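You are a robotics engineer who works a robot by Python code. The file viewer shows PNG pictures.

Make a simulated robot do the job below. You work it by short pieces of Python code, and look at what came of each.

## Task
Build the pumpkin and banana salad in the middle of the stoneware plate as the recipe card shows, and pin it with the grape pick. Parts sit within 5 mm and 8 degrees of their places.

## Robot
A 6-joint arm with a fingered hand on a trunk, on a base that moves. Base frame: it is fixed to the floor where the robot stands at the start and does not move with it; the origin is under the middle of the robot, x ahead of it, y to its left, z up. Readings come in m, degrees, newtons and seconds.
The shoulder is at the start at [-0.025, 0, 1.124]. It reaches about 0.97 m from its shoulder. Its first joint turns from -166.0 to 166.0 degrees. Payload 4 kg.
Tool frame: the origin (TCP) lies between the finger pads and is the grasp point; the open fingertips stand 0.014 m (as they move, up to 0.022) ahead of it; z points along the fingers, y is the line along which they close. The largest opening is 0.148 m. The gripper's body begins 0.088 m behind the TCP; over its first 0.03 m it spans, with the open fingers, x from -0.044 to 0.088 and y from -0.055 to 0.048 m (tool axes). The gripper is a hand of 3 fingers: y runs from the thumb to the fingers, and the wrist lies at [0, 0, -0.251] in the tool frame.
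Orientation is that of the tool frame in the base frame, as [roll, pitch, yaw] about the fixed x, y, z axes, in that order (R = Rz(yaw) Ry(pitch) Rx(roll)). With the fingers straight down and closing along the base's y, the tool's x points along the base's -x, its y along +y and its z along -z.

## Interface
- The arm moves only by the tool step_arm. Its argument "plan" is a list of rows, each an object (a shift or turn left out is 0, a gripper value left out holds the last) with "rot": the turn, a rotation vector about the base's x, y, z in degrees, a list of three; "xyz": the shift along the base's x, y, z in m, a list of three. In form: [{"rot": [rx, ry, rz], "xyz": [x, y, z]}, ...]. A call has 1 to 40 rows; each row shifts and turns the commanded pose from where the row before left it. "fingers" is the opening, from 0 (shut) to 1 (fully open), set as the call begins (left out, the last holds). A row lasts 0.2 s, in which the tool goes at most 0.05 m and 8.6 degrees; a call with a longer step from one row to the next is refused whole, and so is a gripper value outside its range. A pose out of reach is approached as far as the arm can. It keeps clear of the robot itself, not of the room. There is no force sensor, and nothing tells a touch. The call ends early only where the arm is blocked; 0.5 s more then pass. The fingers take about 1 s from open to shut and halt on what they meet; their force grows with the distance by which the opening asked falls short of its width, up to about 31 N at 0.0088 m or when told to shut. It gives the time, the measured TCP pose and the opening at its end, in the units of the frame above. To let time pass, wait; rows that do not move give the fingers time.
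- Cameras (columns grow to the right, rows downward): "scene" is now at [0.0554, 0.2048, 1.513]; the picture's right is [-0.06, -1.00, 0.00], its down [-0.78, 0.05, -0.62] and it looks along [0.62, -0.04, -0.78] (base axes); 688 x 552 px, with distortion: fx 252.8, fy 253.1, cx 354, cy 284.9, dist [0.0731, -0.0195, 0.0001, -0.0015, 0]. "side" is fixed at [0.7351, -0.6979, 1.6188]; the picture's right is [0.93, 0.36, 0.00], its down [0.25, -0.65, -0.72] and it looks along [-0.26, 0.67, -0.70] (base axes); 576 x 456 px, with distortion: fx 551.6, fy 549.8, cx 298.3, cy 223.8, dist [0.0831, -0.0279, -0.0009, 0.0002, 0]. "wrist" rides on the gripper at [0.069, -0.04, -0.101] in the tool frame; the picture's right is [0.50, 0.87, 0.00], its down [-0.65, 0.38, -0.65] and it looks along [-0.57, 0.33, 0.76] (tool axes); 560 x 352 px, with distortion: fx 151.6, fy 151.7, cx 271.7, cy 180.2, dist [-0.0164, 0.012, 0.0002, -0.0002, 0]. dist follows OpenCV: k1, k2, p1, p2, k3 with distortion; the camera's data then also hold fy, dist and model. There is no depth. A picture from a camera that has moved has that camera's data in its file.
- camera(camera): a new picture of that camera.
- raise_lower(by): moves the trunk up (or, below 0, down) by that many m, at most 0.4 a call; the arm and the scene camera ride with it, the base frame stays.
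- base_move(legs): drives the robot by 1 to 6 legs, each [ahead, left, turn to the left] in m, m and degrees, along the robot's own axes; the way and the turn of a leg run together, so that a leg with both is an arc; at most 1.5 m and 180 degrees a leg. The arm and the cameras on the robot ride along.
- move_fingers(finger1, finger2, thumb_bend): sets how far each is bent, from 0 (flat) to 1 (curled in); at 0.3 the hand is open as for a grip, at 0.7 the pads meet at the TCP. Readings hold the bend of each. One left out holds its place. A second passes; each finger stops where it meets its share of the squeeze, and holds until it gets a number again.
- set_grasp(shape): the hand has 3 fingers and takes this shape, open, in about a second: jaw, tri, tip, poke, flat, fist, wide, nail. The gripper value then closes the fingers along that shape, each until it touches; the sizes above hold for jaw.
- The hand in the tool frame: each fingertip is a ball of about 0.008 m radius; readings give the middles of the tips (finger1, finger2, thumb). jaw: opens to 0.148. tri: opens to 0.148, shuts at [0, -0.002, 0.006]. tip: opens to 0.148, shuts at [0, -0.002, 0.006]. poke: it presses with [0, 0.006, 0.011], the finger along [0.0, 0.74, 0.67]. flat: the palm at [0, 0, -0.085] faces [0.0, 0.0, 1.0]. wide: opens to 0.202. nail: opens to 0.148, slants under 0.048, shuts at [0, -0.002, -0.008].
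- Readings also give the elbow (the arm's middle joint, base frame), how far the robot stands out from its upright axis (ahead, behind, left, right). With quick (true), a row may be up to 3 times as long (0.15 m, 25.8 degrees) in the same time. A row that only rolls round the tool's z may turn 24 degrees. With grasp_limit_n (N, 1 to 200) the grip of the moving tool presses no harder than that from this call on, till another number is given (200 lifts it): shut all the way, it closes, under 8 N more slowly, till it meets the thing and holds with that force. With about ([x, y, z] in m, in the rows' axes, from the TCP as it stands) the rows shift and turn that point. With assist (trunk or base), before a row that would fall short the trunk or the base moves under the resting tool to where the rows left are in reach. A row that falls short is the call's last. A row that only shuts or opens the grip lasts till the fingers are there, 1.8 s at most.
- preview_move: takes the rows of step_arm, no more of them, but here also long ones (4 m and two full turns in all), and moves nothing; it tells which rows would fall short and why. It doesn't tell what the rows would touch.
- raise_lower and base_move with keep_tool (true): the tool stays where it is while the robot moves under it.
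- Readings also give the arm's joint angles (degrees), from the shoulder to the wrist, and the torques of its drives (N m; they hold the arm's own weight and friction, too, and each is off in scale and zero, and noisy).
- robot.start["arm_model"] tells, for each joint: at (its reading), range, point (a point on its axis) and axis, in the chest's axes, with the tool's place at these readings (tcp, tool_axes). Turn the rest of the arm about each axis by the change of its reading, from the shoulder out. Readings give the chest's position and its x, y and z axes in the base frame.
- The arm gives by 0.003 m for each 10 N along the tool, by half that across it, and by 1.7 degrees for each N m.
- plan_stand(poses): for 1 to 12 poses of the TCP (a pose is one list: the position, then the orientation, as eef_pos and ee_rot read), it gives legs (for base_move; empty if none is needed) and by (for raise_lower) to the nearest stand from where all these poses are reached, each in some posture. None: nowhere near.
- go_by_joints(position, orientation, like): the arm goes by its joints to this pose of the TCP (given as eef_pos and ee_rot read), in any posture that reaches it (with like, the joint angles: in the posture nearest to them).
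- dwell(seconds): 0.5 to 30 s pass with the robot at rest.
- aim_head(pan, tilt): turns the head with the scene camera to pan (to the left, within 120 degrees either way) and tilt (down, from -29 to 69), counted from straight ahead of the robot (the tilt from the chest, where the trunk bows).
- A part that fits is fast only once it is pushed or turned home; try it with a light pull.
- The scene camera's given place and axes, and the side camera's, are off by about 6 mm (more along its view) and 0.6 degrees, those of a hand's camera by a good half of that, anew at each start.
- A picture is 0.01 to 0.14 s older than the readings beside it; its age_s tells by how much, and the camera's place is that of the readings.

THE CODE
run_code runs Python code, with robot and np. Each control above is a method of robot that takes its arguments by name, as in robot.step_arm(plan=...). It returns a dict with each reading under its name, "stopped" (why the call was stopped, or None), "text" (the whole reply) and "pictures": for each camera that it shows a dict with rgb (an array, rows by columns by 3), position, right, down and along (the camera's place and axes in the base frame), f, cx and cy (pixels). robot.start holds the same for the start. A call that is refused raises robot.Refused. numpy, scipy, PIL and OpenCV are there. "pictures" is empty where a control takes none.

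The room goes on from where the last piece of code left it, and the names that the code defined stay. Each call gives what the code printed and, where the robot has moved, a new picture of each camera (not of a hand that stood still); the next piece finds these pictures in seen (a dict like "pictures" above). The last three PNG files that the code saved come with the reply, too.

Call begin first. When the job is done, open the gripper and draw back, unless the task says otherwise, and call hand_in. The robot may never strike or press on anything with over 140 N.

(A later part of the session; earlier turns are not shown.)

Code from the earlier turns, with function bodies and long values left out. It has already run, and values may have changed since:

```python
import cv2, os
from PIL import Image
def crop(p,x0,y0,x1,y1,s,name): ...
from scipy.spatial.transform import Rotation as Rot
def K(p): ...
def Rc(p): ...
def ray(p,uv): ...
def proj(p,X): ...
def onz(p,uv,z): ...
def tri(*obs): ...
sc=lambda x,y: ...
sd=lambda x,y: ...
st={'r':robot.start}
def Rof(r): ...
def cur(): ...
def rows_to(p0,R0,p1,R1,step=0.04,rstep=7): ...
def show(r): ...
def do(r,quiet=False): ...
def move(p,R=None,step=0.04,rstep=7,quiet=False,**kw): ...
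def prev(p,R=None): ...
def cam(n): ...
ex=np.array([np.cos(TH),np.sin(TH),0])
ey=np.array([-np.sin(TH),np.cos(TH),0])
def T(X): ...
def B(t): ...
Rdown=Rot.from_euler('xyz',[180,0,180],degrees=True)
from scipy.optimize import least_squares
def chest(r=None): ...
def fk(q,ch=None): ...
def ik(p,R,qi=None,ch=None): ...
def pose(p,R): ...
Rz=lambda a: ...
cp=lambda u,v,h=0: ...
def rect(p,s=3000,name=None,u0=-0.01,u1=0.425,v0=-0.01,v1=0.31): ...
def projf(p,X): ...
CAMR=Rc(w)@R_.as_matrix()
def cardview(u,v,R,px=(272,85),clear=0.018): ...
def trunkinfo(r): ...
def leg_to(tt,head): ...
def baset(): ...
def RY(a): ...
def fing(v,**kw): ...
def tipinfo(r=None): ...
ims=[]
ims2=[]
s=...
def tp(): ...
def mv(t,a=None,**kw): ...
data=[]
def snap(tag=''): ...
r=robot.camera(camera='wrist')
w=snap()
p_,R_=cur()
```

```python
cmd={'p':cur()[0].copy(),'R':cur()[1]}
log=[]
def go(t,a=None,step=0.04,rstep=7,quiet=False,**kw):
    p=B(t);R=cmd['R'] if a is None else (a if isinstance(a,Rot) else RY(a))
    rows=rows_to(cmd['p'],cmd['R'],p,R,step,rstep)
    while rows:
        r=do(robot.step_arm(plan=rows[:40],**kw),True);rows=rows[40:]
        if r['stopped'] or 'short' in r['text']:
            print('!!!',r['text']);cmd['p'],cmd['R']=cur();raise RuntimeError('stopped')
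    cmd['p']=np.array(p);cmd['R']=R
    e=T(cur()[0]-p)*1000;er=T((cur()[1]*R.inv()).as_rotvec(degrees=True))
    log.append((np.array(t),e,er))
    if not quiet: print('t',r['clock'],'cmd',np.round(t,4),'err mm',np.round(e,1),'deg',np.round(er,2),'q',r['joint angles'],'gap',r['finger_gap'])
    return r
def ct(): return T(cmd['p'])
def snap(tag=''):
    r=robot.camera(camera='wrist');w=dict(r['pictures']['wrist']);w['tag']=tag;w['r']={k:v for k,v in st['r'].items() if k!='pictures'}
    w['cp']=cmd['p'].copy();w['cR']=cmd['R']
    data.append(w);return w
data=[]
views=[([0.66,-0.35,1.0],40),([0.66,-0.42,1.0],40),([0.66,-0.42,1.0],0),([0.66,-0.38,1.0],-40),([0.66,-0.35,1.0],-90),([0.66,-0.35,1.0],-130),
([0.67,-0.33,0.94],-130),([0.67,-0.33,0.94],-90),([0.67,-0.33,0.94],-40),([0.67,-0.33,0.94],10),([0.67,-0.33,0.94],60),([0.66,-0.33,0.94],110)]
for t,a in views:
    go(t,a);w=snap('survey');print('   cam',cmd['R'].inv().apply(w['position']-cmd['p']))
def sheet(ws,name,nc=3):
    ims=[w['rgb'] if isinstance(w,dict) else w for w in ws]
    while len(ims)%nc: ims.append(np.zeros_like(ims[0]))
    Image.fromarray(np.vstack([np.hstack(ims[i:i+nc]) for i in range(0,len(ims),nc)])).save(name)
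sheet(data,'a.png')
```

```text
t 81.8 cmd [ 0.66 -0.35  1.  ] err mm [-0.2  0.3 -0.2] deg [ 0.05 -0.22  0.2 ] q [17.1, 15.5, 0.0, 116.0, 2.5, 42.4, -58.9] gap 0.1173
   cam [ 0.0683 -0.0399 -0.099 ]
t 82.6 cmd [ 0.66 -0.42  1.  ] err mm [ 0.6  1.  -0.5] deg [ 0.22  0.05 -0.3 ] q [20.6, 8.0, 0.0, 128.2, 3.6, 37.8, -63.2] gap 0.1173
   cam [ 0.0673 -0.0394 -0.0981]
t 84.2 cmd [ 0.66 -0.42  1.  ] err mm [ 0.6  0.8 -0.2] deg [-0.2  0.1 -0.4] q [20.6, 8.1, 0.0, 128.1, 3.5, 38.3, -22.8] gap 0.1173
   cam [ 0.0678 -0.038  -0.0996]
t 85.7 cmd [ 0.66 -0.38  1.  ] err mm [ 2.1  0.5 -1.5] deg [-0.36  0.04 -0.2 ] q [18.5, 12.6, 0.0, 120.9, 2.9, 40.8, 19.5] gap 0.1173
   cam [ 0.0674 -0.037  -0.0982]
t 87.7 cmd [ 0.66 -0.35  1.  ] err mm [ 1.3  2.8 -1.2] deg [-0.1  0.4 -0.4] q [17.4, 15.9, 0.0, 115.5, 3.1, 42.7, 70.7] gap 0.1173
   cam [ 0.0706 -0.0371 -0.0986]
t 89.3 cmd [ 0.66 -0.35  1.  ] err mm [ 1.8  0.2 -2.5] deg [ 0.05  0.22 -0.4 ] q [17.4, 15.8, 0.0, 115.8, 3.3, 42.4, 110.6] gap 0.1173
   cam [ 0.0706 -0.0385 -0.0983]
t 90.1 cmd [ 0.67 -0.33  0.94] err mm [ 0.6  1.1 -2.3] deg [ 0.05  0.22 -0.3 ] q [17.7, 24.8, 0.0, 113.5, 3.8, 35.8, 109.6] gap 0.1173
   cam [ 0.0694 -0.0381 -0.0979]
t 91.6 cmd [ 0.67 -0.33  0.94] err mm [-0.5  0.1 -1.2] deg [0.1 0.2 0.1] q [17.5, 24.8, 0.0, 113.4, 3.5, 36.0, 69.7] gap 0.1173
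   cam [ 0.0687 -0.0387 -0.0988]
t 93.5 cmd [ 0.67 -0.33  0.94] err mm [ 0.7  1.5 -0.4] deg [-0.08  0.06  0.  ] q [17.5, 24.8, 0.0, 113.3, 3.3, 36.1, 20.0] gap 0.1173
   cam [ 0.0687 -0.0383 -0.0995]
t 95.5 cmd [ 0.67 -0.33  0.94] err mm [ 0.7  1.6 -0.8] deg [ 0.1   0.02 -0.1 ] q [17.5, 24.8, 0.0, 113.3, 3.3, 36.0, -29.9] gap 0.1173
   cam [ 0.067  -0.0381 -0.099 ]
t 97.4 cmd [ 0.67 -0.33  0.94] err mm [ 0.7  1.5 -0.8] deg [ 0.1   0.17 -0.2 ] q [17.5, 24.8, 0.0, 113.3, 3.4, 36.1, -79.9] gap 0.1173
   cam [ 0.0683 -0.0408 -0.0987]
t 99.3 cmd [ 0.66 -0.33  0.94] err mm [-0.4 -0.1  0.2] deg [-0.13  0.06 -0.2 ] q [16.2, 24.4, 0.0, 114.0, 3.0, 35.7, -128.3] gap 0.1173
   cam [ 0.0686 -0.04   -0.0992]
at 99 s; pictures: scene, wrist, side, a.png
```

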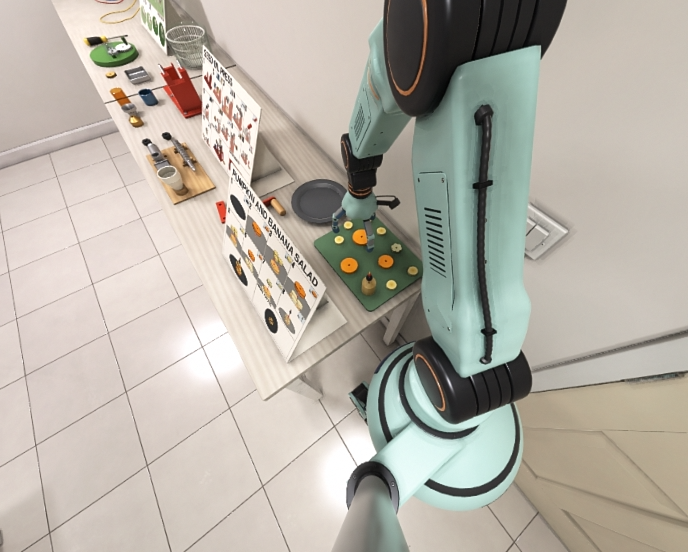

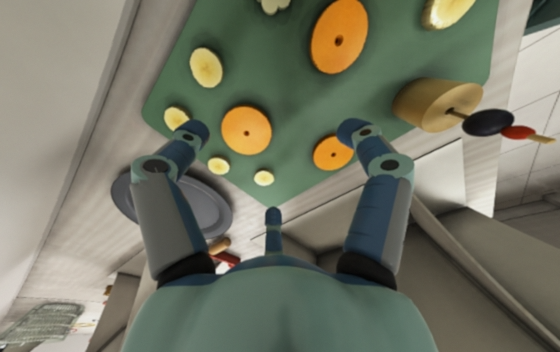

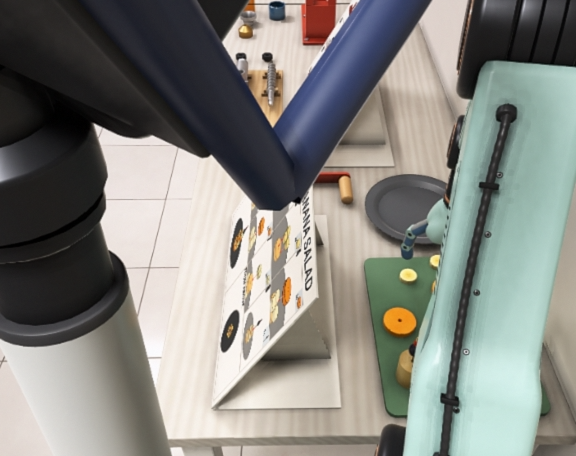

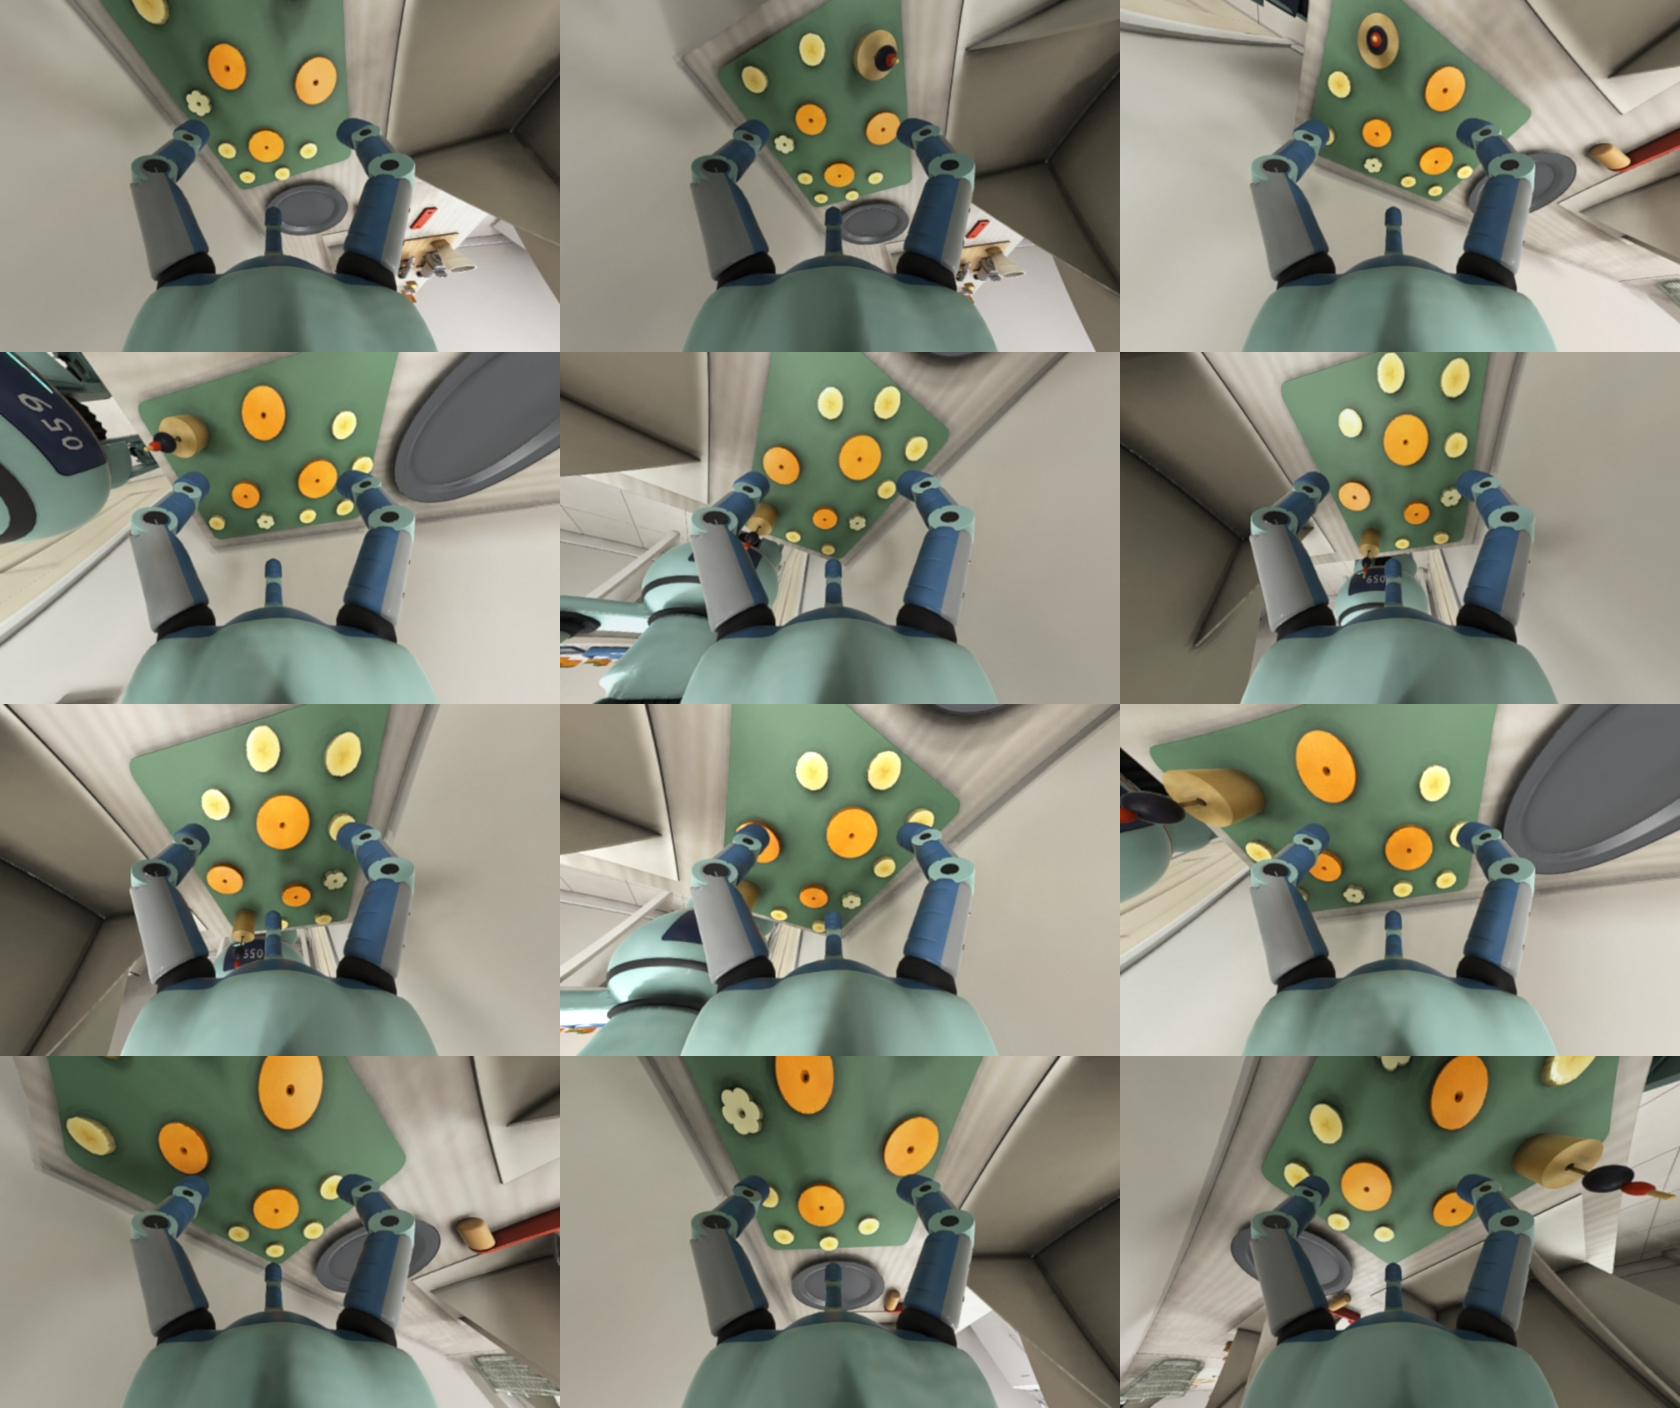

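```python
for w in data:
    r=w['r'];p_=np.array(r['eef_pos']);R_=Rof(r)
    pf,Rf,_=fk(np.array(r['joint angles']),chest(r))
    Cr=Rc(w)@R_.as_matrix()
    print(np.round(R_.inv().apply(w['position']-p_)*1000,1),np.round(Rot.from_matrix(Cr.T@CAMR).as_rotvec(degrees=True),2),'fk-cmd',np.round(T(pf-w['cp'])*1000,1),'eef-cmd',np.round(T(p_-w['cp'])*1000,1),r['chest position'])
def top(p,c,half,z,s=4000,name=None):
    # view from above in table axes: right=+xt, up=+yt
    hx,hy=(half,half) if np.isscalar(half) else half
    xs=c[0]+(np.arange(int(2*hx*s))+.5)/s-hx;ys=c[1]-((np.arange(int(2*hy*s))+.5)/s-hy)
    U,V=np.meshgrid(xs,ys);X=B(np.stack([U,V,np.full_like(U,z)],-1).reshape(-1,3))
    uv=projf(p,X).reshape(U.shape+(2,)).astype(np.float32)
    im=cv2.remap(p['rgb'],uv[...,0],uv[...,1],cv2.INTER_CUBIC)
    if name: Image.fromarray(im).save(name)
    return im
sheet([top(data[i],(0.68,-0.38),(0.15,0.18),0.866,1600) for i in [1,2,4,5,6,10]],'a.png')
```

```text
[ 68.1 -40.2 -99.4] [-0.04 -0.09  0.1 ] fk-cmd [ 0.9 -0.  -0.7] eef-cmd [-0.2  0.3 -0.2] [0.7939, -0.5399, 1.1483]
[ 68.1 -39.8 -98.9] [ 0.09 -0.05 -0.1 ] fk-cmd [ 2.   1.3 -0.9] eef-cmd [ 0.6  1.  -0.5] [0.7939, -0.54, 1.1483]
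[ 68.3 -39.6 -99.5] [ 0.03 -0.04  0.01] fk-cmd [ 1.6 -0.3 -1.1] eef-cmd [ 0.6  0.8 -0.2] [0.7939, -0.5401, 1.1483]
[ 68.3 -39.5 -99.7] [-0.09 -0.13 -0.05] fk-cmd [ 2.   1.5 -1.1] eef-cmd [ 2.1  0.5 -1.5] [0.7939, -0.5399, 1.1483]
[ 67.4 -39.5 -99.6] [-0.07  0.01 -0.03] fk-cmd [ 2.   1.7 -1.4] eef-cmd [ 1.3  2.8 -1.2] [0.7939, -0.5399, 1.1483]
[  68.8  -40.6 -100.8] [ 0.13 -0.04  0.  ] fk-cmd [ 1.2  0.8 -2. ] eef-cmd [ 1.8  0.2 -2.5] [0.7939, -0.5401, 1.1483]
[  67.8  -38.6 -100.2] [ 0.01 -0.13 -0.1 ] fk-cmd [ 1.7 -0.4 -2.1] eef-cmd [ 0.6  1.1 -2.3] [0.7939, -0.5401, 1.1483]
[ 68.8 -38.4 -99.7] [ 0.05 -0.23  0.07] fk-cmd [ 0.8 -0.  -1.8] eef-cmd [-0.5  0.1 -1.2] [0.7939, -0.54, 1.1483]
[ 68.2 -40.1 -99.8] [ 0.01 -0.13  0.19] fk-cmd [ 1.4  0.2 -1.4] eef-cmd [ 0.7  1.5 -0.4] [0.7939, -0.54, 1.1483]
[ 67.9 -39.6 -99.9] [ 0.15 -0.02  0.15] fk-cmd [ 1.5  0.6 -1.4] eef-cmd [ 0.7  1.6 -0.8] [0.7939, -0.54, 1.1483]
[ 69.8 -40.9 -99.6] [0.16 0.15 0.16] fk-cmd [ 1.2  0.3 -1.4] eef-cmd [ 0.7  1.5 -0.8] [0.7939, -0.54, 1.1483]
[ 68.7 -40.5 -99. ] [ 0.01 -0.09  0.14] fk-cmd [ 0.9 -0.2 -1.4] eef-cmd [-0.4 -0.1  0.2] [0.7939, -0.5401, 1.1483]
at 99 s; pictures: a.png
```

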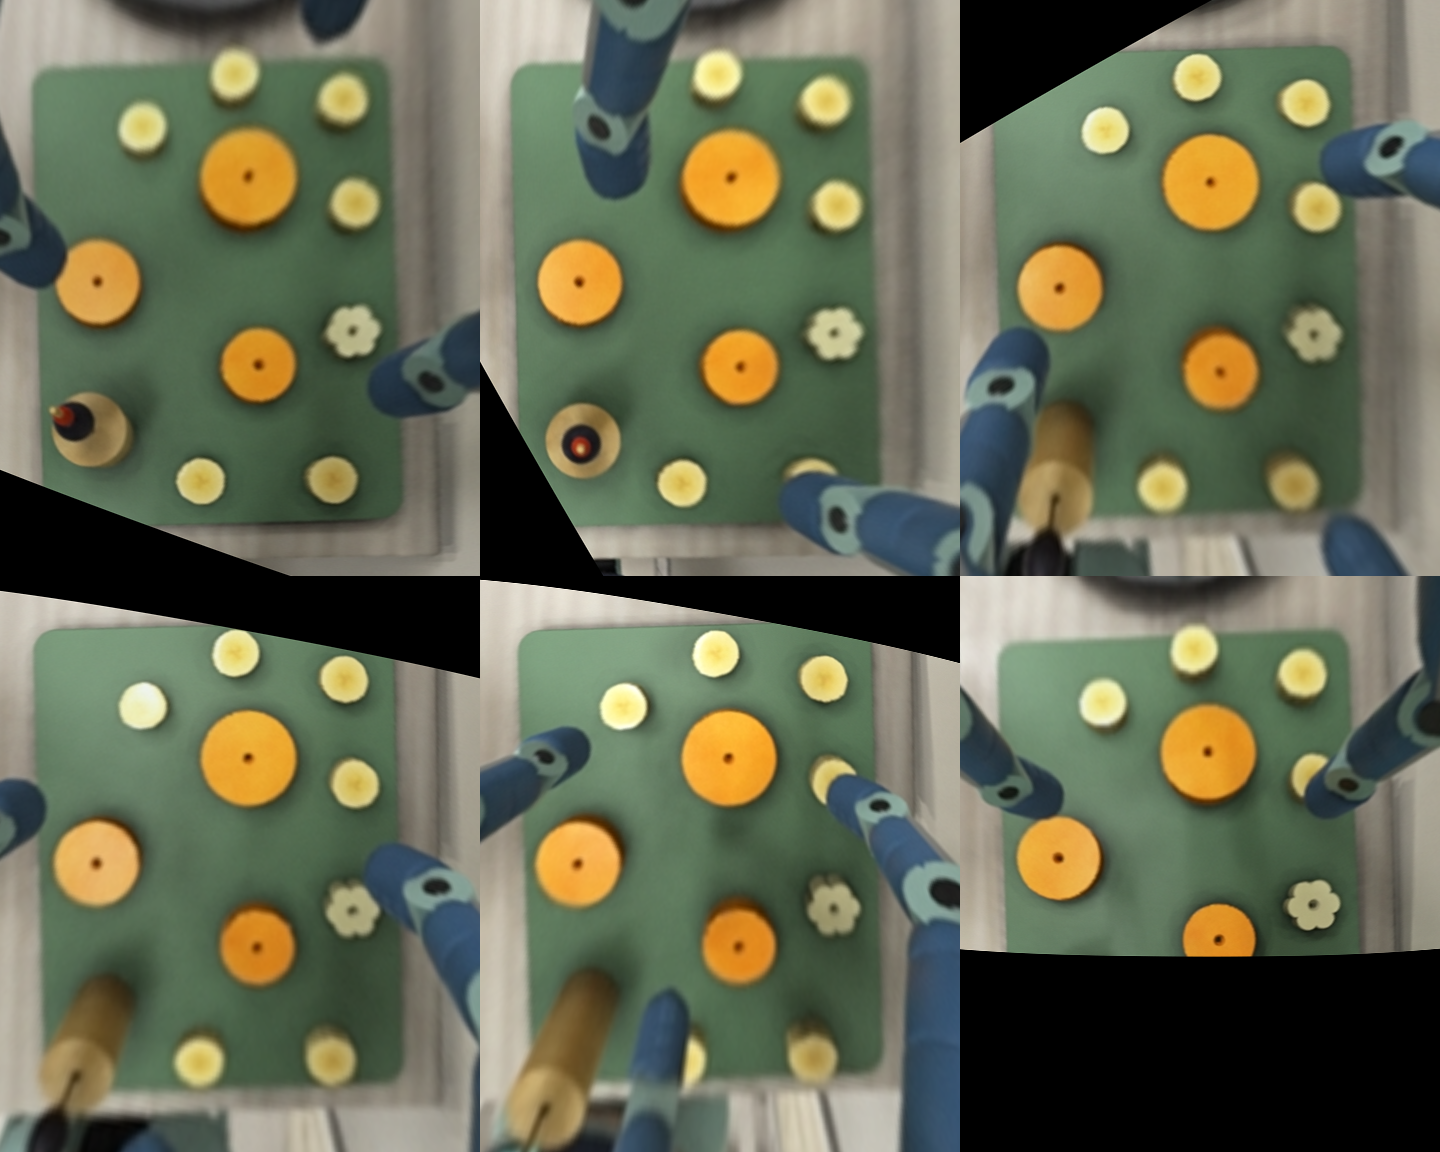

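```python
from scipy.ndimage import map_coordinates, gaussian_filter1d
px2t=lambda x,y:(0.68-0.15+x/1600,-0.38+0.18-y/1600)
parts={'P1':(px2t(249,179),0.030),'P2':(px2t(98,284),0.0265),'P3':(px2t(259,367),0.0235),
'b1':(px2t(143,129),0.015),'b2':(px2t(235,76),0.015),'b3':(px2t(344,101),0.015),'b4':(px2t(355,205),0.015),'b5':(px2t(201,483),0.015),'b6':(px2t(332,481),0.015)}
# nominal mount from readings
NP=np.mean([Rof(w['r']).inv().apply(w['position']-np.array(w['r']['eef_pos'])) for w in data],0)
NR=Rot.from_matrix([ (Rc(w)@Rof(w['r']).as_matrix()).T for w in data]).mean()   # cam->tool
print(NP,NR.as_matrix().T)
def toolpose(w):
    r=w['r'];R1=Rof(r);R2=Rot.from_matrix(Rc(w).T)*NR.inv()
    R=Rot.concatenate([R1,R2]).mean()
    p=(np.array(r['eef_pos'])+w['position']-R.apply(NP))/2
    return p,R
MO={'dp':np.zeros(3),'dr':np.zeros(3)}
def camof(w,p=None,R=None,dp=None,dr=None):
    if p is None: p,R=toolpose(w)
    dp=MO['dp'] if dp is None else dp;dr=MO['dr'] if dr is None else dr
    C=(R*Rot.from_rotvec(dr)*NR).as_matrix().T
    o=dict(w);o['position']=p+R.apply(NP+dp);o['right'],o['down'],o['along']=C
    return o
def samp(im,uv):
    return np.stack([map_coordinates(im[...,k].astype(float),[uv[...,1],uv[...,0]],order=3,mode='nearest') for k in range(3)],-1)
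def fitcirc(xy,c,r,fixr=False,sc=0.0003):
    f=lambda x:np.hypot(*(xy-x[:2]).T)-(r if fixr else x[2])
    s=least_squares(f,np.r_[c,r],loss='cauchy',f_scale=sc);return s.x[:2],(r if fixr else s.x[2]),s.fun
def edges(p,c,r,z,win=0.005,n=72,sign=-1,chan=(0.6,0.4,0),ok=None,ming=8):
    ang=np.arange(n)*2*np.pi/n;rr=np.arange(r-win,r+win,0.0001)
    X=np.stack([c[0]+np.cos(ang)[:,None]*rr,c[1]+np.sin(ang)[:,None]*rr,np.full((n,len(rr)),z)],-1)
    uv=projf(p,B(X.reshape(-1,3))).reshape(n,len(rr),2)
    col=samp(p['rgb'],uv);g=gaussian_filter1d(col@np.array(chan),3,axis=1,order=1,mode='nearest')*sign*10
    H,Wd=p['rgb'].shape[:2];out=[];outuv=[]
    for i in range(n):
        if uv[i].min()<2 or uv[i,:,0].max()>Wd-3 or uv[i,:,1].max()>H-3: continue
        j=np.argmax(g[i])
        if j<3 or j>len(rr)-4 or g[i,j]<ming: continue
        k=min(len(rr)-1,j+25)
        if ok is None:
            if (col[i,:k,2]>col[i,:k,0]+12).any(): continue   # finger
        elif not ok(col[i],j): continue
        out.append(X[i,j,:2]);outuv.append(uv[i,j])
    return np.array(out),np.array(outuv)
def finddisc(p,c,r,z,fixr=False,win=0.005,**kw):
    c=np.array(c,float)
    for wi in (win,0.003,0.0025):
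        xy,uv=edges(p,c,r,z,wi,**kw)
        if len(xy)<12: return None
        c,r2,res=fitcirc(xy,c,r,fixr)
        if abs(r2-r)>0.004: return None
        r=r2
    g=np.abs(res)<0.0007
    return dict(c=c,r=r,uv=uv[g],n=int(g.sum()),rms=float(np.sqrt(np.mean(res[g]**2))) if g.any() else 1)
obs=[]
for i,w in enumerate(data):
    p=camof(w);line=''
    for k,(c,r) in parts.items():
        d=finddisc(p,c,r,0.866)
        if d and d['n']>45:
            obs.append((i,k,d));line+=' %s(%.1f,%.1f,r%.1f)'%(k,*(1000*(d['c']-c)),d['r']*1000)
    print(i,line)
```

```text
[ 0.0683 -0.0398 -0.0997] [[ 0.5006  0.8657  0.0003]
 [-0.655   0.379  -0.6538]
 [-0.5661  0.3271  0.7567]]
0  P1(0.6,3.7,r29.9) P2(0.0,2.9,r26.0) P3(0.6,2.5,r22.8) b1(0.2,4.0,r14.6) b2(0.7,4.5,r14.8) b3(1.2,4.5,r14.8) b4(1.4,3.3,r14.9)
1  P1(0.0,1.7,r29.7) P2(-0.1,1.6,r26.0) P3(-0.2,1.4,r22.7) b1(-0.2,1.6,r14.7) b2(0.2,2.1,r14.6) b3(0.1,1.6,r14.9) b4(0.5,1.2,r14.7) b5(0.0,1.0,r14.5) b6(0.9,0.5,r14.7)
2  P1(1.5,0.5,r29.7) P2(1.2,1.0,r26.0) P3(1.2,-0.1,r22.9) b2(1.7,0.7,r14.7) b3(1.6,-0.0,r14.7) b4(1.7,-0.6,r14.7) b5(1.1,-0.4,r14.6)
3  P1(3.1,-1.3,r29.6) P2(3.3,-1.5,r26.1) P3(3.3,-2.1,r22.8) b1(3.0,-0.5,r14.5) b3(2.7,-1.0,r14.7) b4(3.2,-1.9,r14.6) b6(4.3,-3.0,r15.0)
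4  P1(0.9,-1.8,r29.6) P2(0.8,-2.3,r26.2) P3(0.8,-2.7,r22.9) b1(1.1,-0.6,r14.5) b2(1.1,-0.7,r14.5) b3(0.7,-1.1,r14.5) b4(1.0,-1.7,r14.6) b5(0.7,-2.6,r14.7) b6(1.4,-2.7,r14.6)
5  P1(0.0,-2.6,r29.5) P2(-0.5,-2.5,r26.1) P3(-0.7,-3.1,r22.8) b1(0.4,-1.3,r14.5) b2(0.8,-1.6,r14.4) b3(0.4,-2.1,r14.4) b4(0.4,-2.5,r14.6) b5(-0.7,-2.4,r14.6) b6(0.0,-2.7,r14.6)
6  P1(-0.3,-1.3,r29.3) P2(-0.2,-1.5,r26.1) P3(-0.5,-1.0,r22.7) b1(0.2,-0.2,r14.4) b2(0.2,-0.4,r14.4) b3(-0.3,-0.6,r14.3)
7  P1(1.0,-1.4,r29.5) P3(1.9,-1.9,r22.8) b1(1.1,-0.8,r14.4) b2(0.7,-0.4,r14.5) b4(1.0,-0.6,r14.5) b5(2.4,-1.6,r14.6)
8  P1(2.2,1.1,r29.6) P2(2.5,0.8,r26.1) P3(2.6,0.1,r23.0) b1(2.1,2.0,r14.4) b3(1.6,1.5,r14.6) b4(2.4,1.0,r14.7) b5(2.4,-0.0,r14.4)
9  P1(1.7,3.7,r29.6) P2(2.1,3.5,r25.9) P3(2.2,3.4,r22.8) b1(1.2,4.1,r14.7) b2(1.4,4.0,r14.6) b3(1.2,4.1,r14.5) b4(2.2,3.3,r14.5) b6(3.4,2.8,r14.8)
10  P1(-0.6,3.4,r29.5) P2(0.1,2.5,r25.8) b1(-0.4,3.1,r14.4) b2(-0.8,3.5,r14.6) b3(-0.8,4.1,r14.6)
11  P1(-3.0,2.6,r29.5) P2(-2.9,1.9,r26.1) P3(-3.0,1.6,r22.6) b1(-2.6,3.2,r14.6) b2(-2.4,3.6,r14.6) b4(-2.1,2.2,r14.5)
at 99 s; pictures: none, as the robot has not moved
```

```python
keys=list(parts)
tps=[toolpose(w) for w in data]
nrm={}
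def normpts(p,uv):
    n=cv2.undistortPoints(np.array(uv,float).reshape(-1,1,2),K(p),np.array(p['dist'],float)).reshape(-1,2);return np.c_[n,np.ones(len(n))]
ON=[normpts(data[i],d['uv']) for i,k,d in obs]
def unpack(x):
    return x[:3]/1000,np.radians(x[3:6]),x[6:8],x[8:8+3*len(keys)].reshape(-1,3),x[8+3*len(keys):].reshape(-1,6)
def res(x):
    dp,dr,zz,pp,vv=unpack(x);out=[]
    cams=[]
    for (p,R),v in zip(tps,vv):
        R2=Rot.from_rotvec(np.radians(v[3:]))*R
        cams.append((T(p+v[:3]/1000+R2.apply(NP+dp)),T((R2*Rot.from_rotvec(dr)*NR).as_matrix().T)))
    for (i,k,d),n in zip(obs,ON):
        o,C=cams[i];dd=n@C;z=zz[0 if k[0]=='P' else 1]/1000
        X=o+dd*((z-o[2])/dd[:,2])[:,None];q=pp[keys.index(k)]/1000
        dist=np.linalg.norm(X.mean(0)-o)
        out.append((np.hypot(*(X[:,:2]-q[:2]).T)-q[2])/(0.004*dist)/2)
    out+= [x[:3]/3,x[3:6]/0.35,(vv[:,:3]/0.45).ravel(),(vv[:,3:]/0.08).ravel()]
    return np.concatenate(out)
x0=np.r_[np.zeros(6),866,866,np.array([[c[0],c[1],r] for c,r in parts.values()]).ravel()*1000,np.zeros(6*len(data))]
sol=least_squares(res,x0)
dp,dr,zz,pp,vv=unpack(sol.x)
cov=np.linalg.inv(sol.jac.T@sol.jac);sd_=np.sqrt(np.diag(cov))
print('dp',dp*1000,sd_[:3],'dr',np.degrees(dr),sd_[3:6],'z',zz,sd_[6:8],'rms',np.sqrt(np.mean(sol.fun**2)))
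for k,q in zip(keys,pp): print(k,q)
print(np.round(vv,2))
```

```text
dp [ 2.8363 -3.3805 -0.1121] [0.4172 0.4277 2.9953] dr [-0.3015  0.2201  0.1448] [0.0625 0.065  0.2123] z [862.4313 861.4864] [3.0877 3.0918] rms 0.17367174271303046
P1 [ 685.7316 -310.7572   30.1202]
P2 [ 589.4713 -377.5597   26.5102]
P3 [ 691.7159 -431.0342   23.1624]
b1 [ 618.2657 -277.6914   14.8329]
b2 [ 677.3159 -243.8631   14.8922]
b3 [ 746.8652 -260.3919   14.9359]
b4 [ 754.0185 -327.6976   14.9115]
b5 [ 654.7776 -505.0264   14.8411]
b6 [ 739.1404 -504.4073   15.0071]
[[ 0.04  0.09 -0.37 -0.02  0.   -0.  ]
 [ 0.19  0.14  0.43  0.05 -0.03  0.01]
 [ 0.29  0.35  0.06  0.03 -0.06  0.12]
 [-0.85  0.43  0.09  0.04  0.06  0.04]
 [ 0.19  0.02  0.24  0.   -0.02  0.05]
 [-0.53 -0.06  0.44 -0.01  0.05  0.15]
 [ 0.23 -0.34  0.32 -0.01 -0.01  0.02]
 [ 0.16  0.33 -0.01  0.03  0.   -0.19]
 [ 0.24 -0.16 -0.33  0.01  0.01 -0.  ]
 [ 0.03 -0.82 -0.21 -0.02  0.01 -0.1 ]
 [-0.08  0.18 -0.01 -0.03  0.03 -0.12]
 [ 0.08 -0.16 -0.65  0.01 -0.01  0.01]]
at 99 s; pictures: none, as the robot has not moved
```

```python
MO['dp']=dp.copy();MO['dr']=dr.copy()
for k,q in zip(keys,pp): parts[k]=(q[:2]/1000,q[2]/1000)
def tilt(a,tx=0,ty=0): return Rot.from_rotvec(tx*ex+ty*ey,degrees=True)*RY(a)
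go([0.66,-0.33,0.99],60)
views2=[([0.66,-0.30,0.97],tilt(60,25)),([0.66,-0.33,0.97],tilt(60,-25)),([0.66,-0.33,0.97],tilt(-30,-25)),([0.66,-0.33,0.97],tilt(-30,0,-22)),([0.66,-0.33,0.97],tilt(-30,25)),([0.66,-0.33,0.97],tilt(-110,25)),([0.66,-0.33,0.97],tilt(-110,-25))]
for t,R in views2: print(ik(B(t),R))
for t,R in views2:
    go(t,R);snap('survey')
go([0.66,-0.33,0.99],-60)
def runBA():
    global obs,tps,ON,sol,dp,dr,zz,pp,vv
    obs=[]
    for i,w in enumerate(data):
        if w['tag']!='survey': continue
        p=camof(w)
        for k,(c,r) in parts.items():
            d=finddisc(p,c,r,zz[0]/1000)
            if d and d['n']>45: obs.append((i,k,d))
    tps=[toolpose(w) for w in data];ON=[normpts(data[i],d['uv']) for i,k,d in obs]
    x0=np.r_[MO['dp']*1000,np.degrees(MO['dr']),zz,np.array([[c[0],c[1],r] for c,r in parts.values()]).ravel()*1000,np.zeros(6*len(data))]
    sol=least_squares(res,x0)
    dp,dr,zz,pp,vv=unpack(sol.x)
    cov=np.linalg.inv(sol.jac.T@sol.jac);sd_=np.sqrt(np.diag(cov))
    print(len(obs),'dp',dp*1000,sd_[:3],'dr',np.degrees(dr),sd_[3:6],'z',zz,sd_[6:8],'rms',np.sqrt(np.mean(sol.fun**2)))
    MO['dp']=dp.copy();MO['dr']=dr.copy()
    for k,q in zip(keys,pp): parts[k]=(q[:2]/1000,q[2]/1000)
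runBA();runBA()
print(parts);print(np.round(vv[12:],2))
```

```text
t 101.3 cmd [ 0.66 -0.33  0.99] err mm [ 1.   0.3 -0.8] deg [ 0.12 -0.19 -0.  ] q [16.4, 18.8, 0.0, 112.7, 2.5, 42.3, -78.1] gap 0.1173
(array([  19.3,   16.1,    0. ,  128. ,   58.9,   11.6, -135. ]), 0.0)
(array([ 13.1,  35.1,   0. ,  91.1,  -4.4,  72.1, -71. ]), 0.0)
(array([13.1, 35.1,  0. , 91.1, -4.4, 72.1, 19. ]), 0.0)
(array([  4. ,  20.9,   0. , 117.1, -35.1,  39.7,  54.1]), 0.0)
(array([ 21. ,  13.4,   0. , 133.2,  70.3,  11.4, -58.1]), 0.0)
(array([ 21. ,  13.4,   0. , 133.2,  70.3,  11.4,  21.9]), 0.0)
(array([13.1, 35.1,  0. , 91.1, -4.4, 72.1, 99. ]), 0.0)
t 102.5 cmd [ 0.66 -0.3   0.97] err mm [ 0.2  0.9 -0.3] deg [-0.35 -0.24  0.04] q [19.3, 16.3, 0.0, 127.8, 57.6, 11.4, -133.9] gap 0.1173
t 104.6 cmd [ 0.66 -0.33  0.97] err mm [-0.   1.6 -0.6] deg [-0.11 -0.12 -0.04] q [13.1, 35.1, 0.0, 91.0, -4.5, 72.1, -70.9] gap 0.1173
t 107.6 cmd [ 0.66 -0.33  0.97] err mm [ 0.6  0.6 -0.3] deg [-0.14  0.18 -0.02] q [13.2, 35.3, 0.0, 90.8, -4.2, 72.3, 18.8] gap 0.1173
t 108.9 cmd [ 0.66 -0.33  0.97] err mm [ 0.7  0.6 -0.3] deg [ 0.32  0.19 -0.33] q [4.2, 21.0, 0.0, 117.0, -34.9, 39.4, 54.4] gap 0.1173
t 110.8 cmd [ 0.66 -0.33  0.97] err mm [ 1.4 -0.2 -0.8] deg [-0.17 -0.13 -0.26] q [21.0, 13.5, 0.0, 133.1, 69.9, 11.1, -57.4] gap 0.1173
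t 113.8 cmd [ 0.66 -0.33  0.97] err mm [ 0.8  0.4 -1.3] deg [-0.01  0.24  0.07] q [21.2, 13.6, 0.0, 133.0, 70.6, 11.7, 21.4] gap 0.1173
t 115.9 cmd [ 0.66 -0.33  0.97] err mm [ 2.2 -0.1 -0.5] deg [ 0.02  0.05 -0.34] q [13.3, 35.2, 0.0, 91.0, -4.2, 72.2, 99.0] gap 0.1173
t 117.9 cmd [ 0.66 -0.33  0.99] err mm [ 1.4  0.2 -0.2] deg [-0.   0.  -0.1] q [16.5, 18.8, 0.0, 112.5, 2.7, 42.5, 41.7] gap 0.1173
137 dp [ 2.9832 -3.4722 -8.1059] [0.3278 0.3112 0.5517] dr [-0.347   0.1662  0.183 ] [0.0485 0.0489 0.1176] z [870.7322 869.7837] [0.5644 0.5645] rms 0.1758255995725989
137 dp [ 2.9993 -3.4846 -8.117 ] [0.3279 0.3114 0.5517] dr [-0.3488  0.1637  0.1841] [0.0486 0.049  0.1177] z [870.7264 869.7898] [0.5644 0.5646] rms 0.175742914225164
{'P1': (array([ 0.6858, -0.3108]), np.float64(0.030098595787219528)), 'P2': (array([ 0.5896, -0.3775]), np.float64(0.026491863194169536)), 'P3': (array([ 0.6917, -0.431 ]), np.float64(0.023175176368747743)), 'b1': (array([ 0.6184, -0.2777]), np.float64(0.014817586501209321)), 'b2': (array([ 0.6774, -0.2439]), np.float64(0.014905994087763039)), 'b3': (array([ 0.7469, -0.2605]), np.float64(0.014919873051581016)), 'b4': (array([ 0.754 , -0.3277]), np.float64(0.014909211966910814)), 'b5': (array([ 0.6548, -0.5049]), np.float64(0.014857591509243706)), 'b6': (array([ 0.739 , -0.5044]), np.float64(0.01497501219275624))}
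[[-0.1  -0.23  0.41  0.01  0.04 -0.05]
 [ 0.06  0.01 -0.11  0.02 -0.   -0.  ]
 [ 0.32  0.12 -0.25 -0.   -0.    0.15]
 [-0.34  0.04 -0.34  0.    0.04 -0.02]
 [ 0.41 -0.2   0.35  0.02 -0.02 -0.08]
 [ 0.05  0.29  0.25  0.04  0.   -0.01]
 [-0.58 -0.28 -0.24 -0.04  0.02  0.03]]
at 118 s; pictures: scene, wrist, side
```

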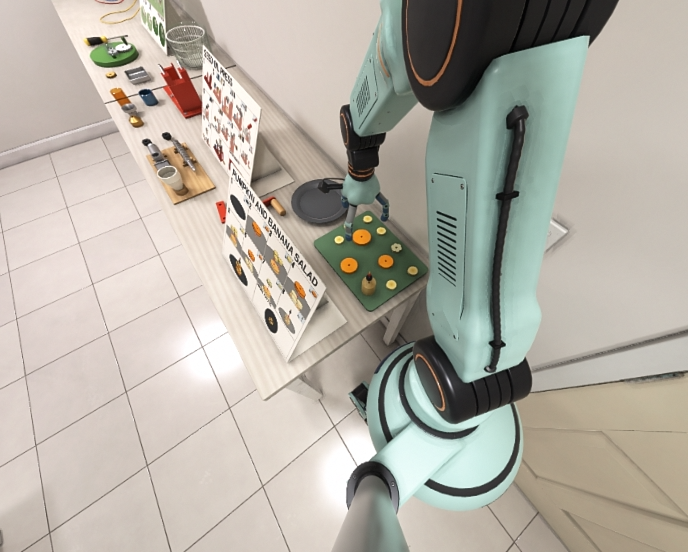

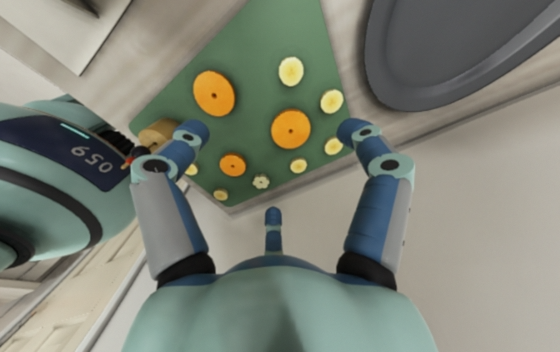

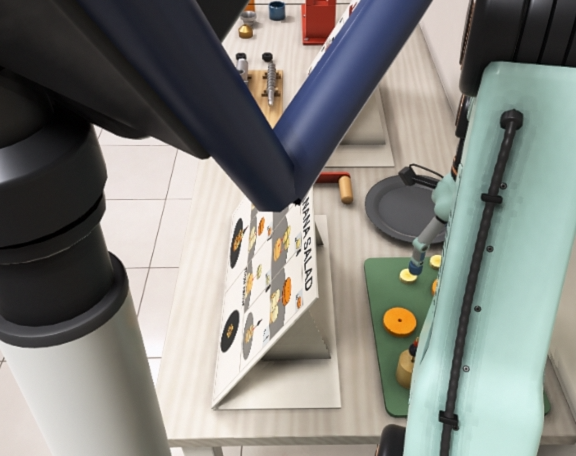

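```python
def toolcam(w):
    return camof(w,np.zeros(3),Rot.identity())
def overlay(w,polys,box=None,s=4,name=None):
    H,Wd=w['rgb'].shape[:2];x0,y0,x1,y1=box or (0,0,Wd,H)
    im=cv2.resize(w['rgb'][y0:y1,x0:x1],None,fx=s,fy=s,interpolation=cv2.INTER_CUBIC).copy()
    for uv,col in polys:
        q=((np.array(uv).reshape(-1,2)-[x0,y0]+.5)*s-.5)
        if len(q)==1: cv2.drawMarker(im,tuple(np.round(q[0]).astype(int)),col,cv2.MARKER_CROSS,10,1)
        else: cv2.polylines(im,[np.round(q*16).astype(np.int32)],True,col,1,cv2.LINE_AA,4)
    if name: Image.fromarray(im).save(name)
    return im
def ball(p,X,r):
    d=X-p['position'];d/=np.linalg.norm(d);a=np.cross(d,[0.3,0.2,1]);a/=np.linalg.norm(a);b=np.cross(d,a);t=np.linspace(0,2*np.pi,40)[:,None]
    return projf(p,X+r*(a*np.cos(t)+b*np.sin(t)))
def circ(p,c,r,z):
    t=np.linspace(0,2*np.pi,60);return projf(p,B(np.c_[c[0]+r*np.cos(t),c[1]+r*np.sin(t),np.full(60,z)]))
go([0.67,-0.33,0.93],60);fing(0.5);w=snap('x');tc=toolcam(w);p=camof(w)
pol=[(ball(tc,np.array(t),0.008),(255,0,0)) for t in st['r']['fingertips']]
for k,(c,r) in parts.items(): pol+=[(circ(p,c,r,0.8705),(255,0,255)),(circ(p,c,r,0.8605),(0,255,255))]
overlay(w,pol,(100,0,460,260),4,'a.png')
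fing(0.8)
pl=[]
for t,a in [([0.67,-0.15,0.98],60),([0.67,-0.10,0.96],60),([0.67,-0.10,0.96],0),([0.67,-0.10,0.96],-60),([0.67,-0.10,0.96],-120)]:
    go(t,a);pl.append(snap('plate'))
sheet([top(camof(w),(0.67,-0.095),0.13,0.868,1800) for w in pl],'b.png')
```

```text
t 121.9 cmd [ 0.67 -0.33  0.93] err mm [-0.4  1.2  0.8] deg [-0.01 -0.22 -0.  ] q [17.2, 25.7, 0.0, 113.7, 3.0, 34.6, -79.7] gap 0.1173
t 126.3 cmd [ 0.67 -0.15  0.98] err mm [ 0.  -0.3 -1.2] deg [-0.2  -0.35 -0.1 ] q [12.4, 43.2, 0.0, 68.9, 1.3, 61.9, -72.9] gap 0.1148
t 127.1 cmd [ 0.67 -0.1   0.96] err mm [-0.8 -0.2 -1.8] deg [-0.06 -0.31 -0.1 ] q [11.5, 53.9, 0.0, 51.0, 1.1, 69.0, -71.7] gap 0.1148
t 129.2 cmd [ 0.67 -0.1   0.96] err mm [ 0.1 -0.4  1.6] deg [-0.3 -0.1 -0.1] q [11.5, 54.2, 0.0, 50.2, 1.1, 69.6, -11.7] gap 0.1148
t 131.3 cmd [ 0.67 -0.1   0.96] err mm [ 0.  -0.4  1.6] deg [-0.41  0.11 -0.2 ] q [11.6, 54.4, 0.0, 49.9, 1.4, 69.9, 48.3] gap 0.1148
t 133.4 cmd [ 0.67 -0.1   0.96] err mm [ 0.1 -0.4  1.5] deg [-0.21  0.24 -0.3 ] q [11.6, 54.1, 0.0, 50.5, 1.5, 69.3, 108.3] gap 0.1148
at 133 s; pictures: scene, wrist, side, a.png, b.png
```

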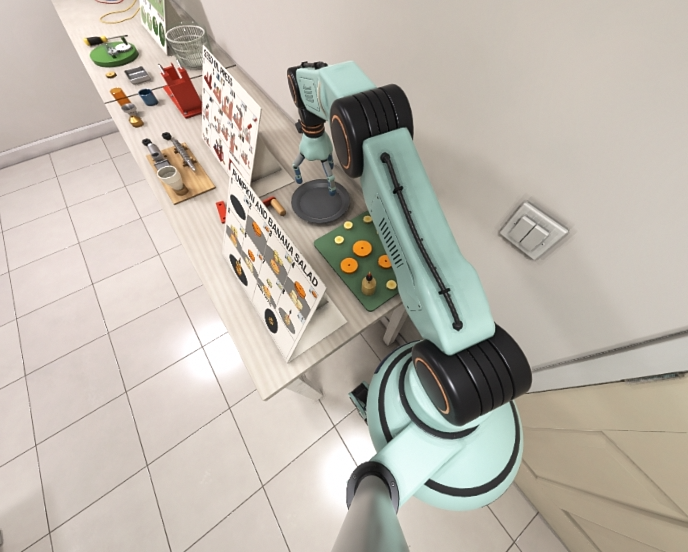

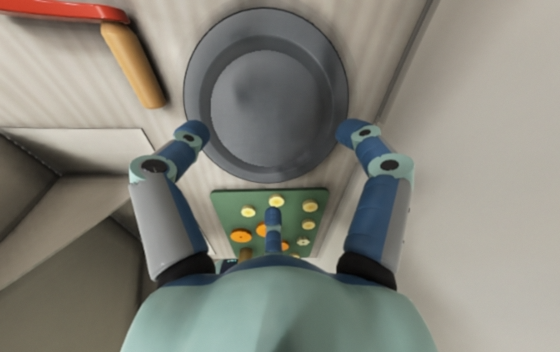

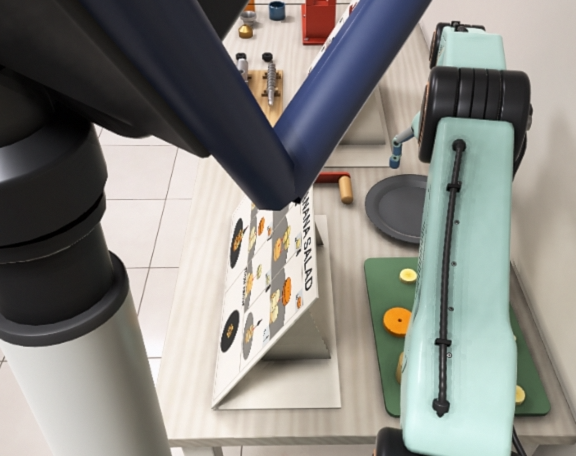

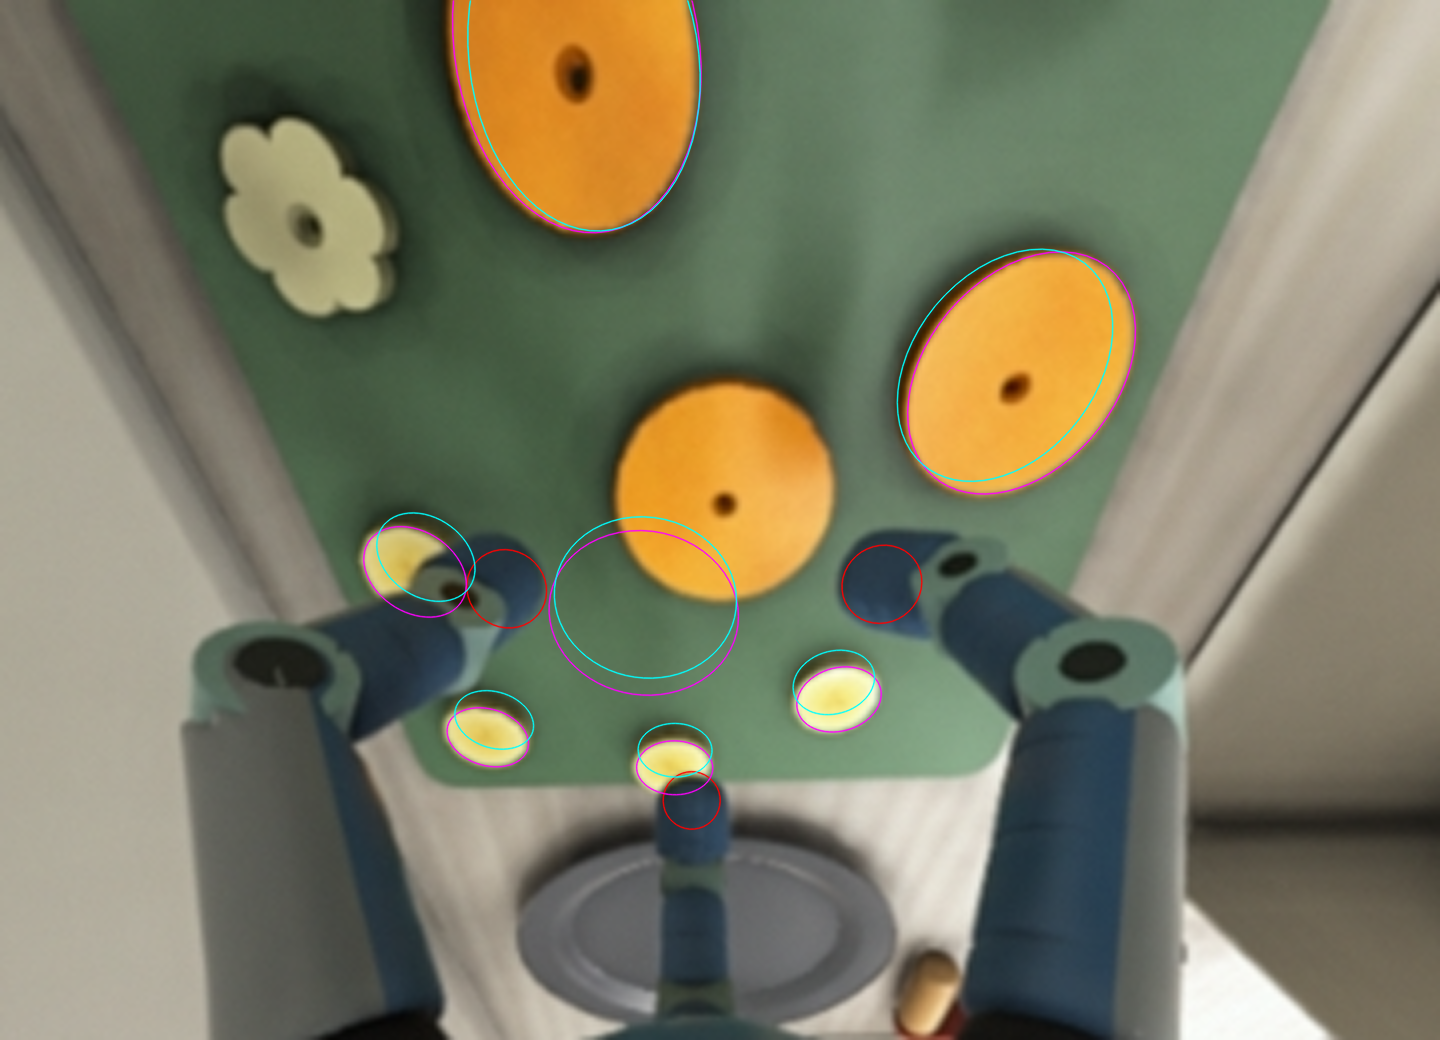

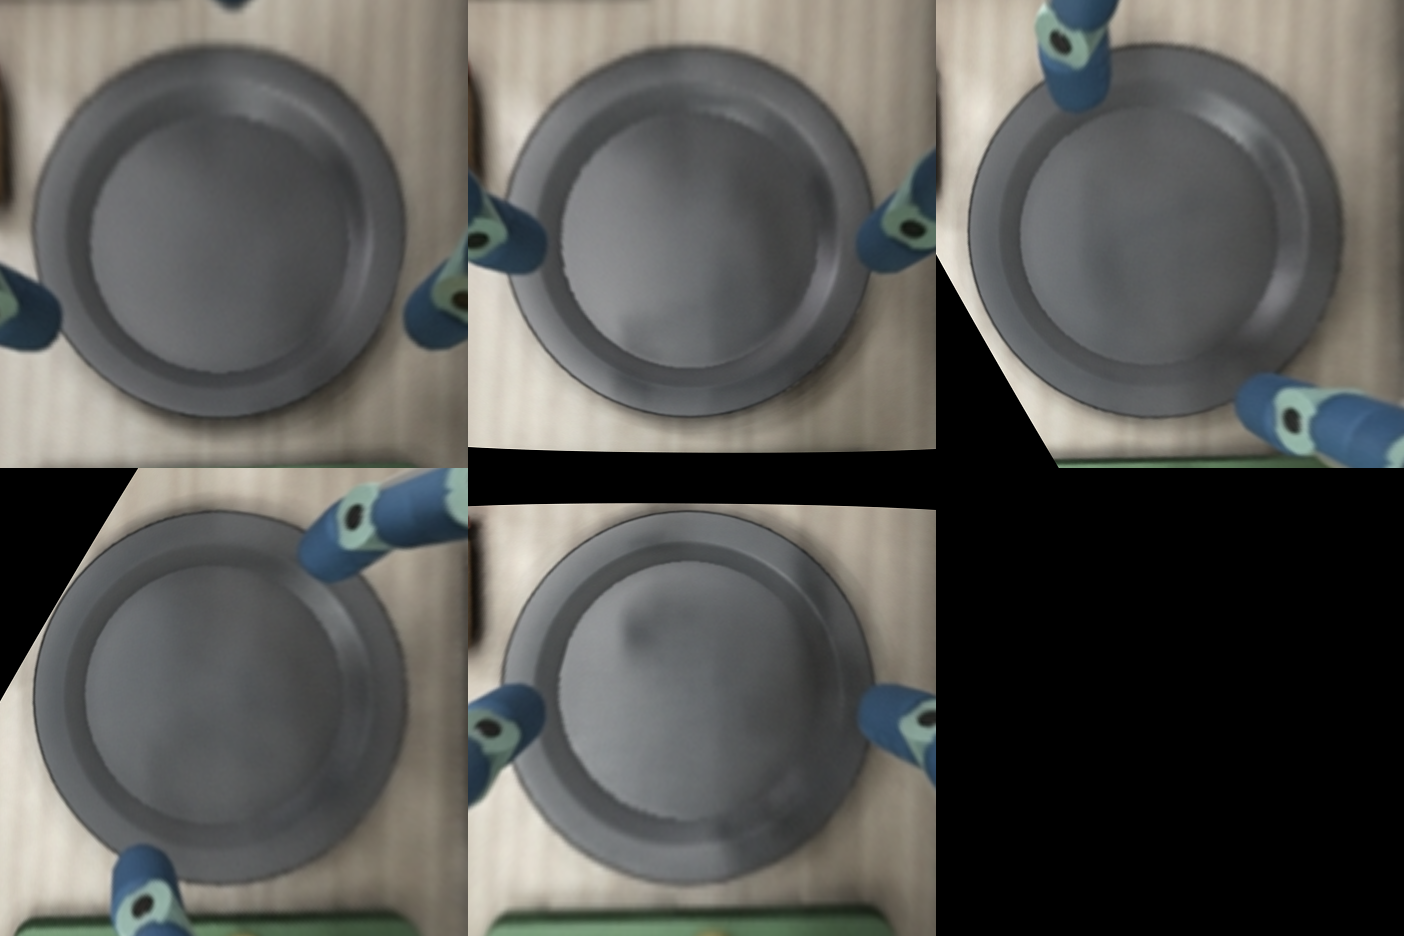

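```python
def fit3d(ws,c,r,z,zfree=True,iters=3,**kw):
    c=np.array(c,float)
    for it in range(iters):
        O=[];Dd=[]
        for w in ws:
            p=camof(w);xy,uv=edges(p,c,r,z,**kw)
            if len(uv)<6: continue
            d=T(ray(p,uv));O.append(np.tile(T(p['position']),(len(d),1)));Dd.append(d)
        O=np.vstack(O);Dd=np.vstack(Dd)
        def f(x):
            zz=x[3] if zfree else z
            X=O+Dd*((zz-O[:,2])/Dd[:,2])[:,None];return np.hypot(*(X[:,:2]-x[:2]).T)-x[2]
        s=least_squares(f,np.r_[c,r,z],loss='cauchy',f_scale=0.0005);c=s.x[:2];r=s.x[2];z=s.x[3] if zfree else z
    return c,r,z,len(O),np.median(np.abs(s.fun))
okp=lambda col,j: (col[:,2]<col[:,0]+22).all()
print('rim',fit3d(pl,(0.662,-0.093),0.103,0.868,win=0.004,sign=1,ok=okp,n=120,ming=5))
print('floor',fit3d(pl,(0.662,-0.093),0.075,0.857,win=0.004,sign=-1,ok=okp,n=120,ming=3))
go([0.67,-0.33,0.97],-60);w1=snap('x');go([0.67,-0.36,0.99],60);w2=snap('x')
sheet([top(camof(w),(0.68,-0.38),(0.15,0.18),0.8705,2000) for w in (w1,w2)],'a.png',2)
for w in (w1,w2):
    for k,(c,r) in parts.items():
        d=finddisc(camof(w),c,r,0.8703)
        print(k,None if d is None else (np.round((d['c']-c)*1000,1),round(d['r']*1000,1),d['n']))
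```

```text
rim (array([ 0.6623, -0.0931]), np.float64(0.1047520795247646), np.float64(0.8674200527605495), 522, np.float64(0.0003024111087148035))
floor (array([ 0.6621, -0.0929]), np.float64(0.07571049687927528), np.float64(0.8561616021582303), 357, np.float64(0.0003020159506392367))
t 135.6 cmd [ 0.67 -0.33  0.97] err mm [0.8 0.2 0.3] deg [0.07 0.27 0.1 ] q [17.6, 21.4, 0.0, 112.6, 3.3, 40.2, 39.9] gap 0.1148
t 139.5 cmd [ 0.67 -0.36  0.99] err mm [-0.5  1.1  0.2] deg [ 0.22 -0.01 -0.1 ] q [18.8, 15.9, 0.0, 117.6, 3.1, 40.3, -80.8] gap 0.1148
P1 None
P2 (array([0.1, 0.6]), np.float64(26.6), 72)
P3 (array([0.3, 0.2]), np.float64(23.3), 72)
b1 (array([0.1, 0.9]), np.float64(14.7), 66)
b2 (array([-0. ,  0.7]), np.float64(14.9), 70)
b3 (array([-0. ,  0.5]), np.float64(14.8), 49)
b4 (array([-0.1,  0.6]), np.float64(14.9), 64)
b5 (array([-1.1,  0.4]), np.float64(16.0), 21)
b6 (array([-0.3,  1.1]), np.float64(14.9), 64)
P1 None
P2 (array([-0.9,  0.3]), np.float64(26.6), 72)
P3 (array([-0.3,  0.4]), np.float64(23.1), 72)
b1 (array([-0.8, -0.2]), np.float64(14.9), 69)
b2 (array([-0.8, -0.2]), np.float64(14.9), 68)
b3 (array([-0.8, -0.1]), np.float64(14.9), 68)
b4 (array([-0.7,  0.2]), np.float64(14.9), 67)
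b5 None
b6 None
at 140 s; pictures: scene, wrist, side, a.png
```

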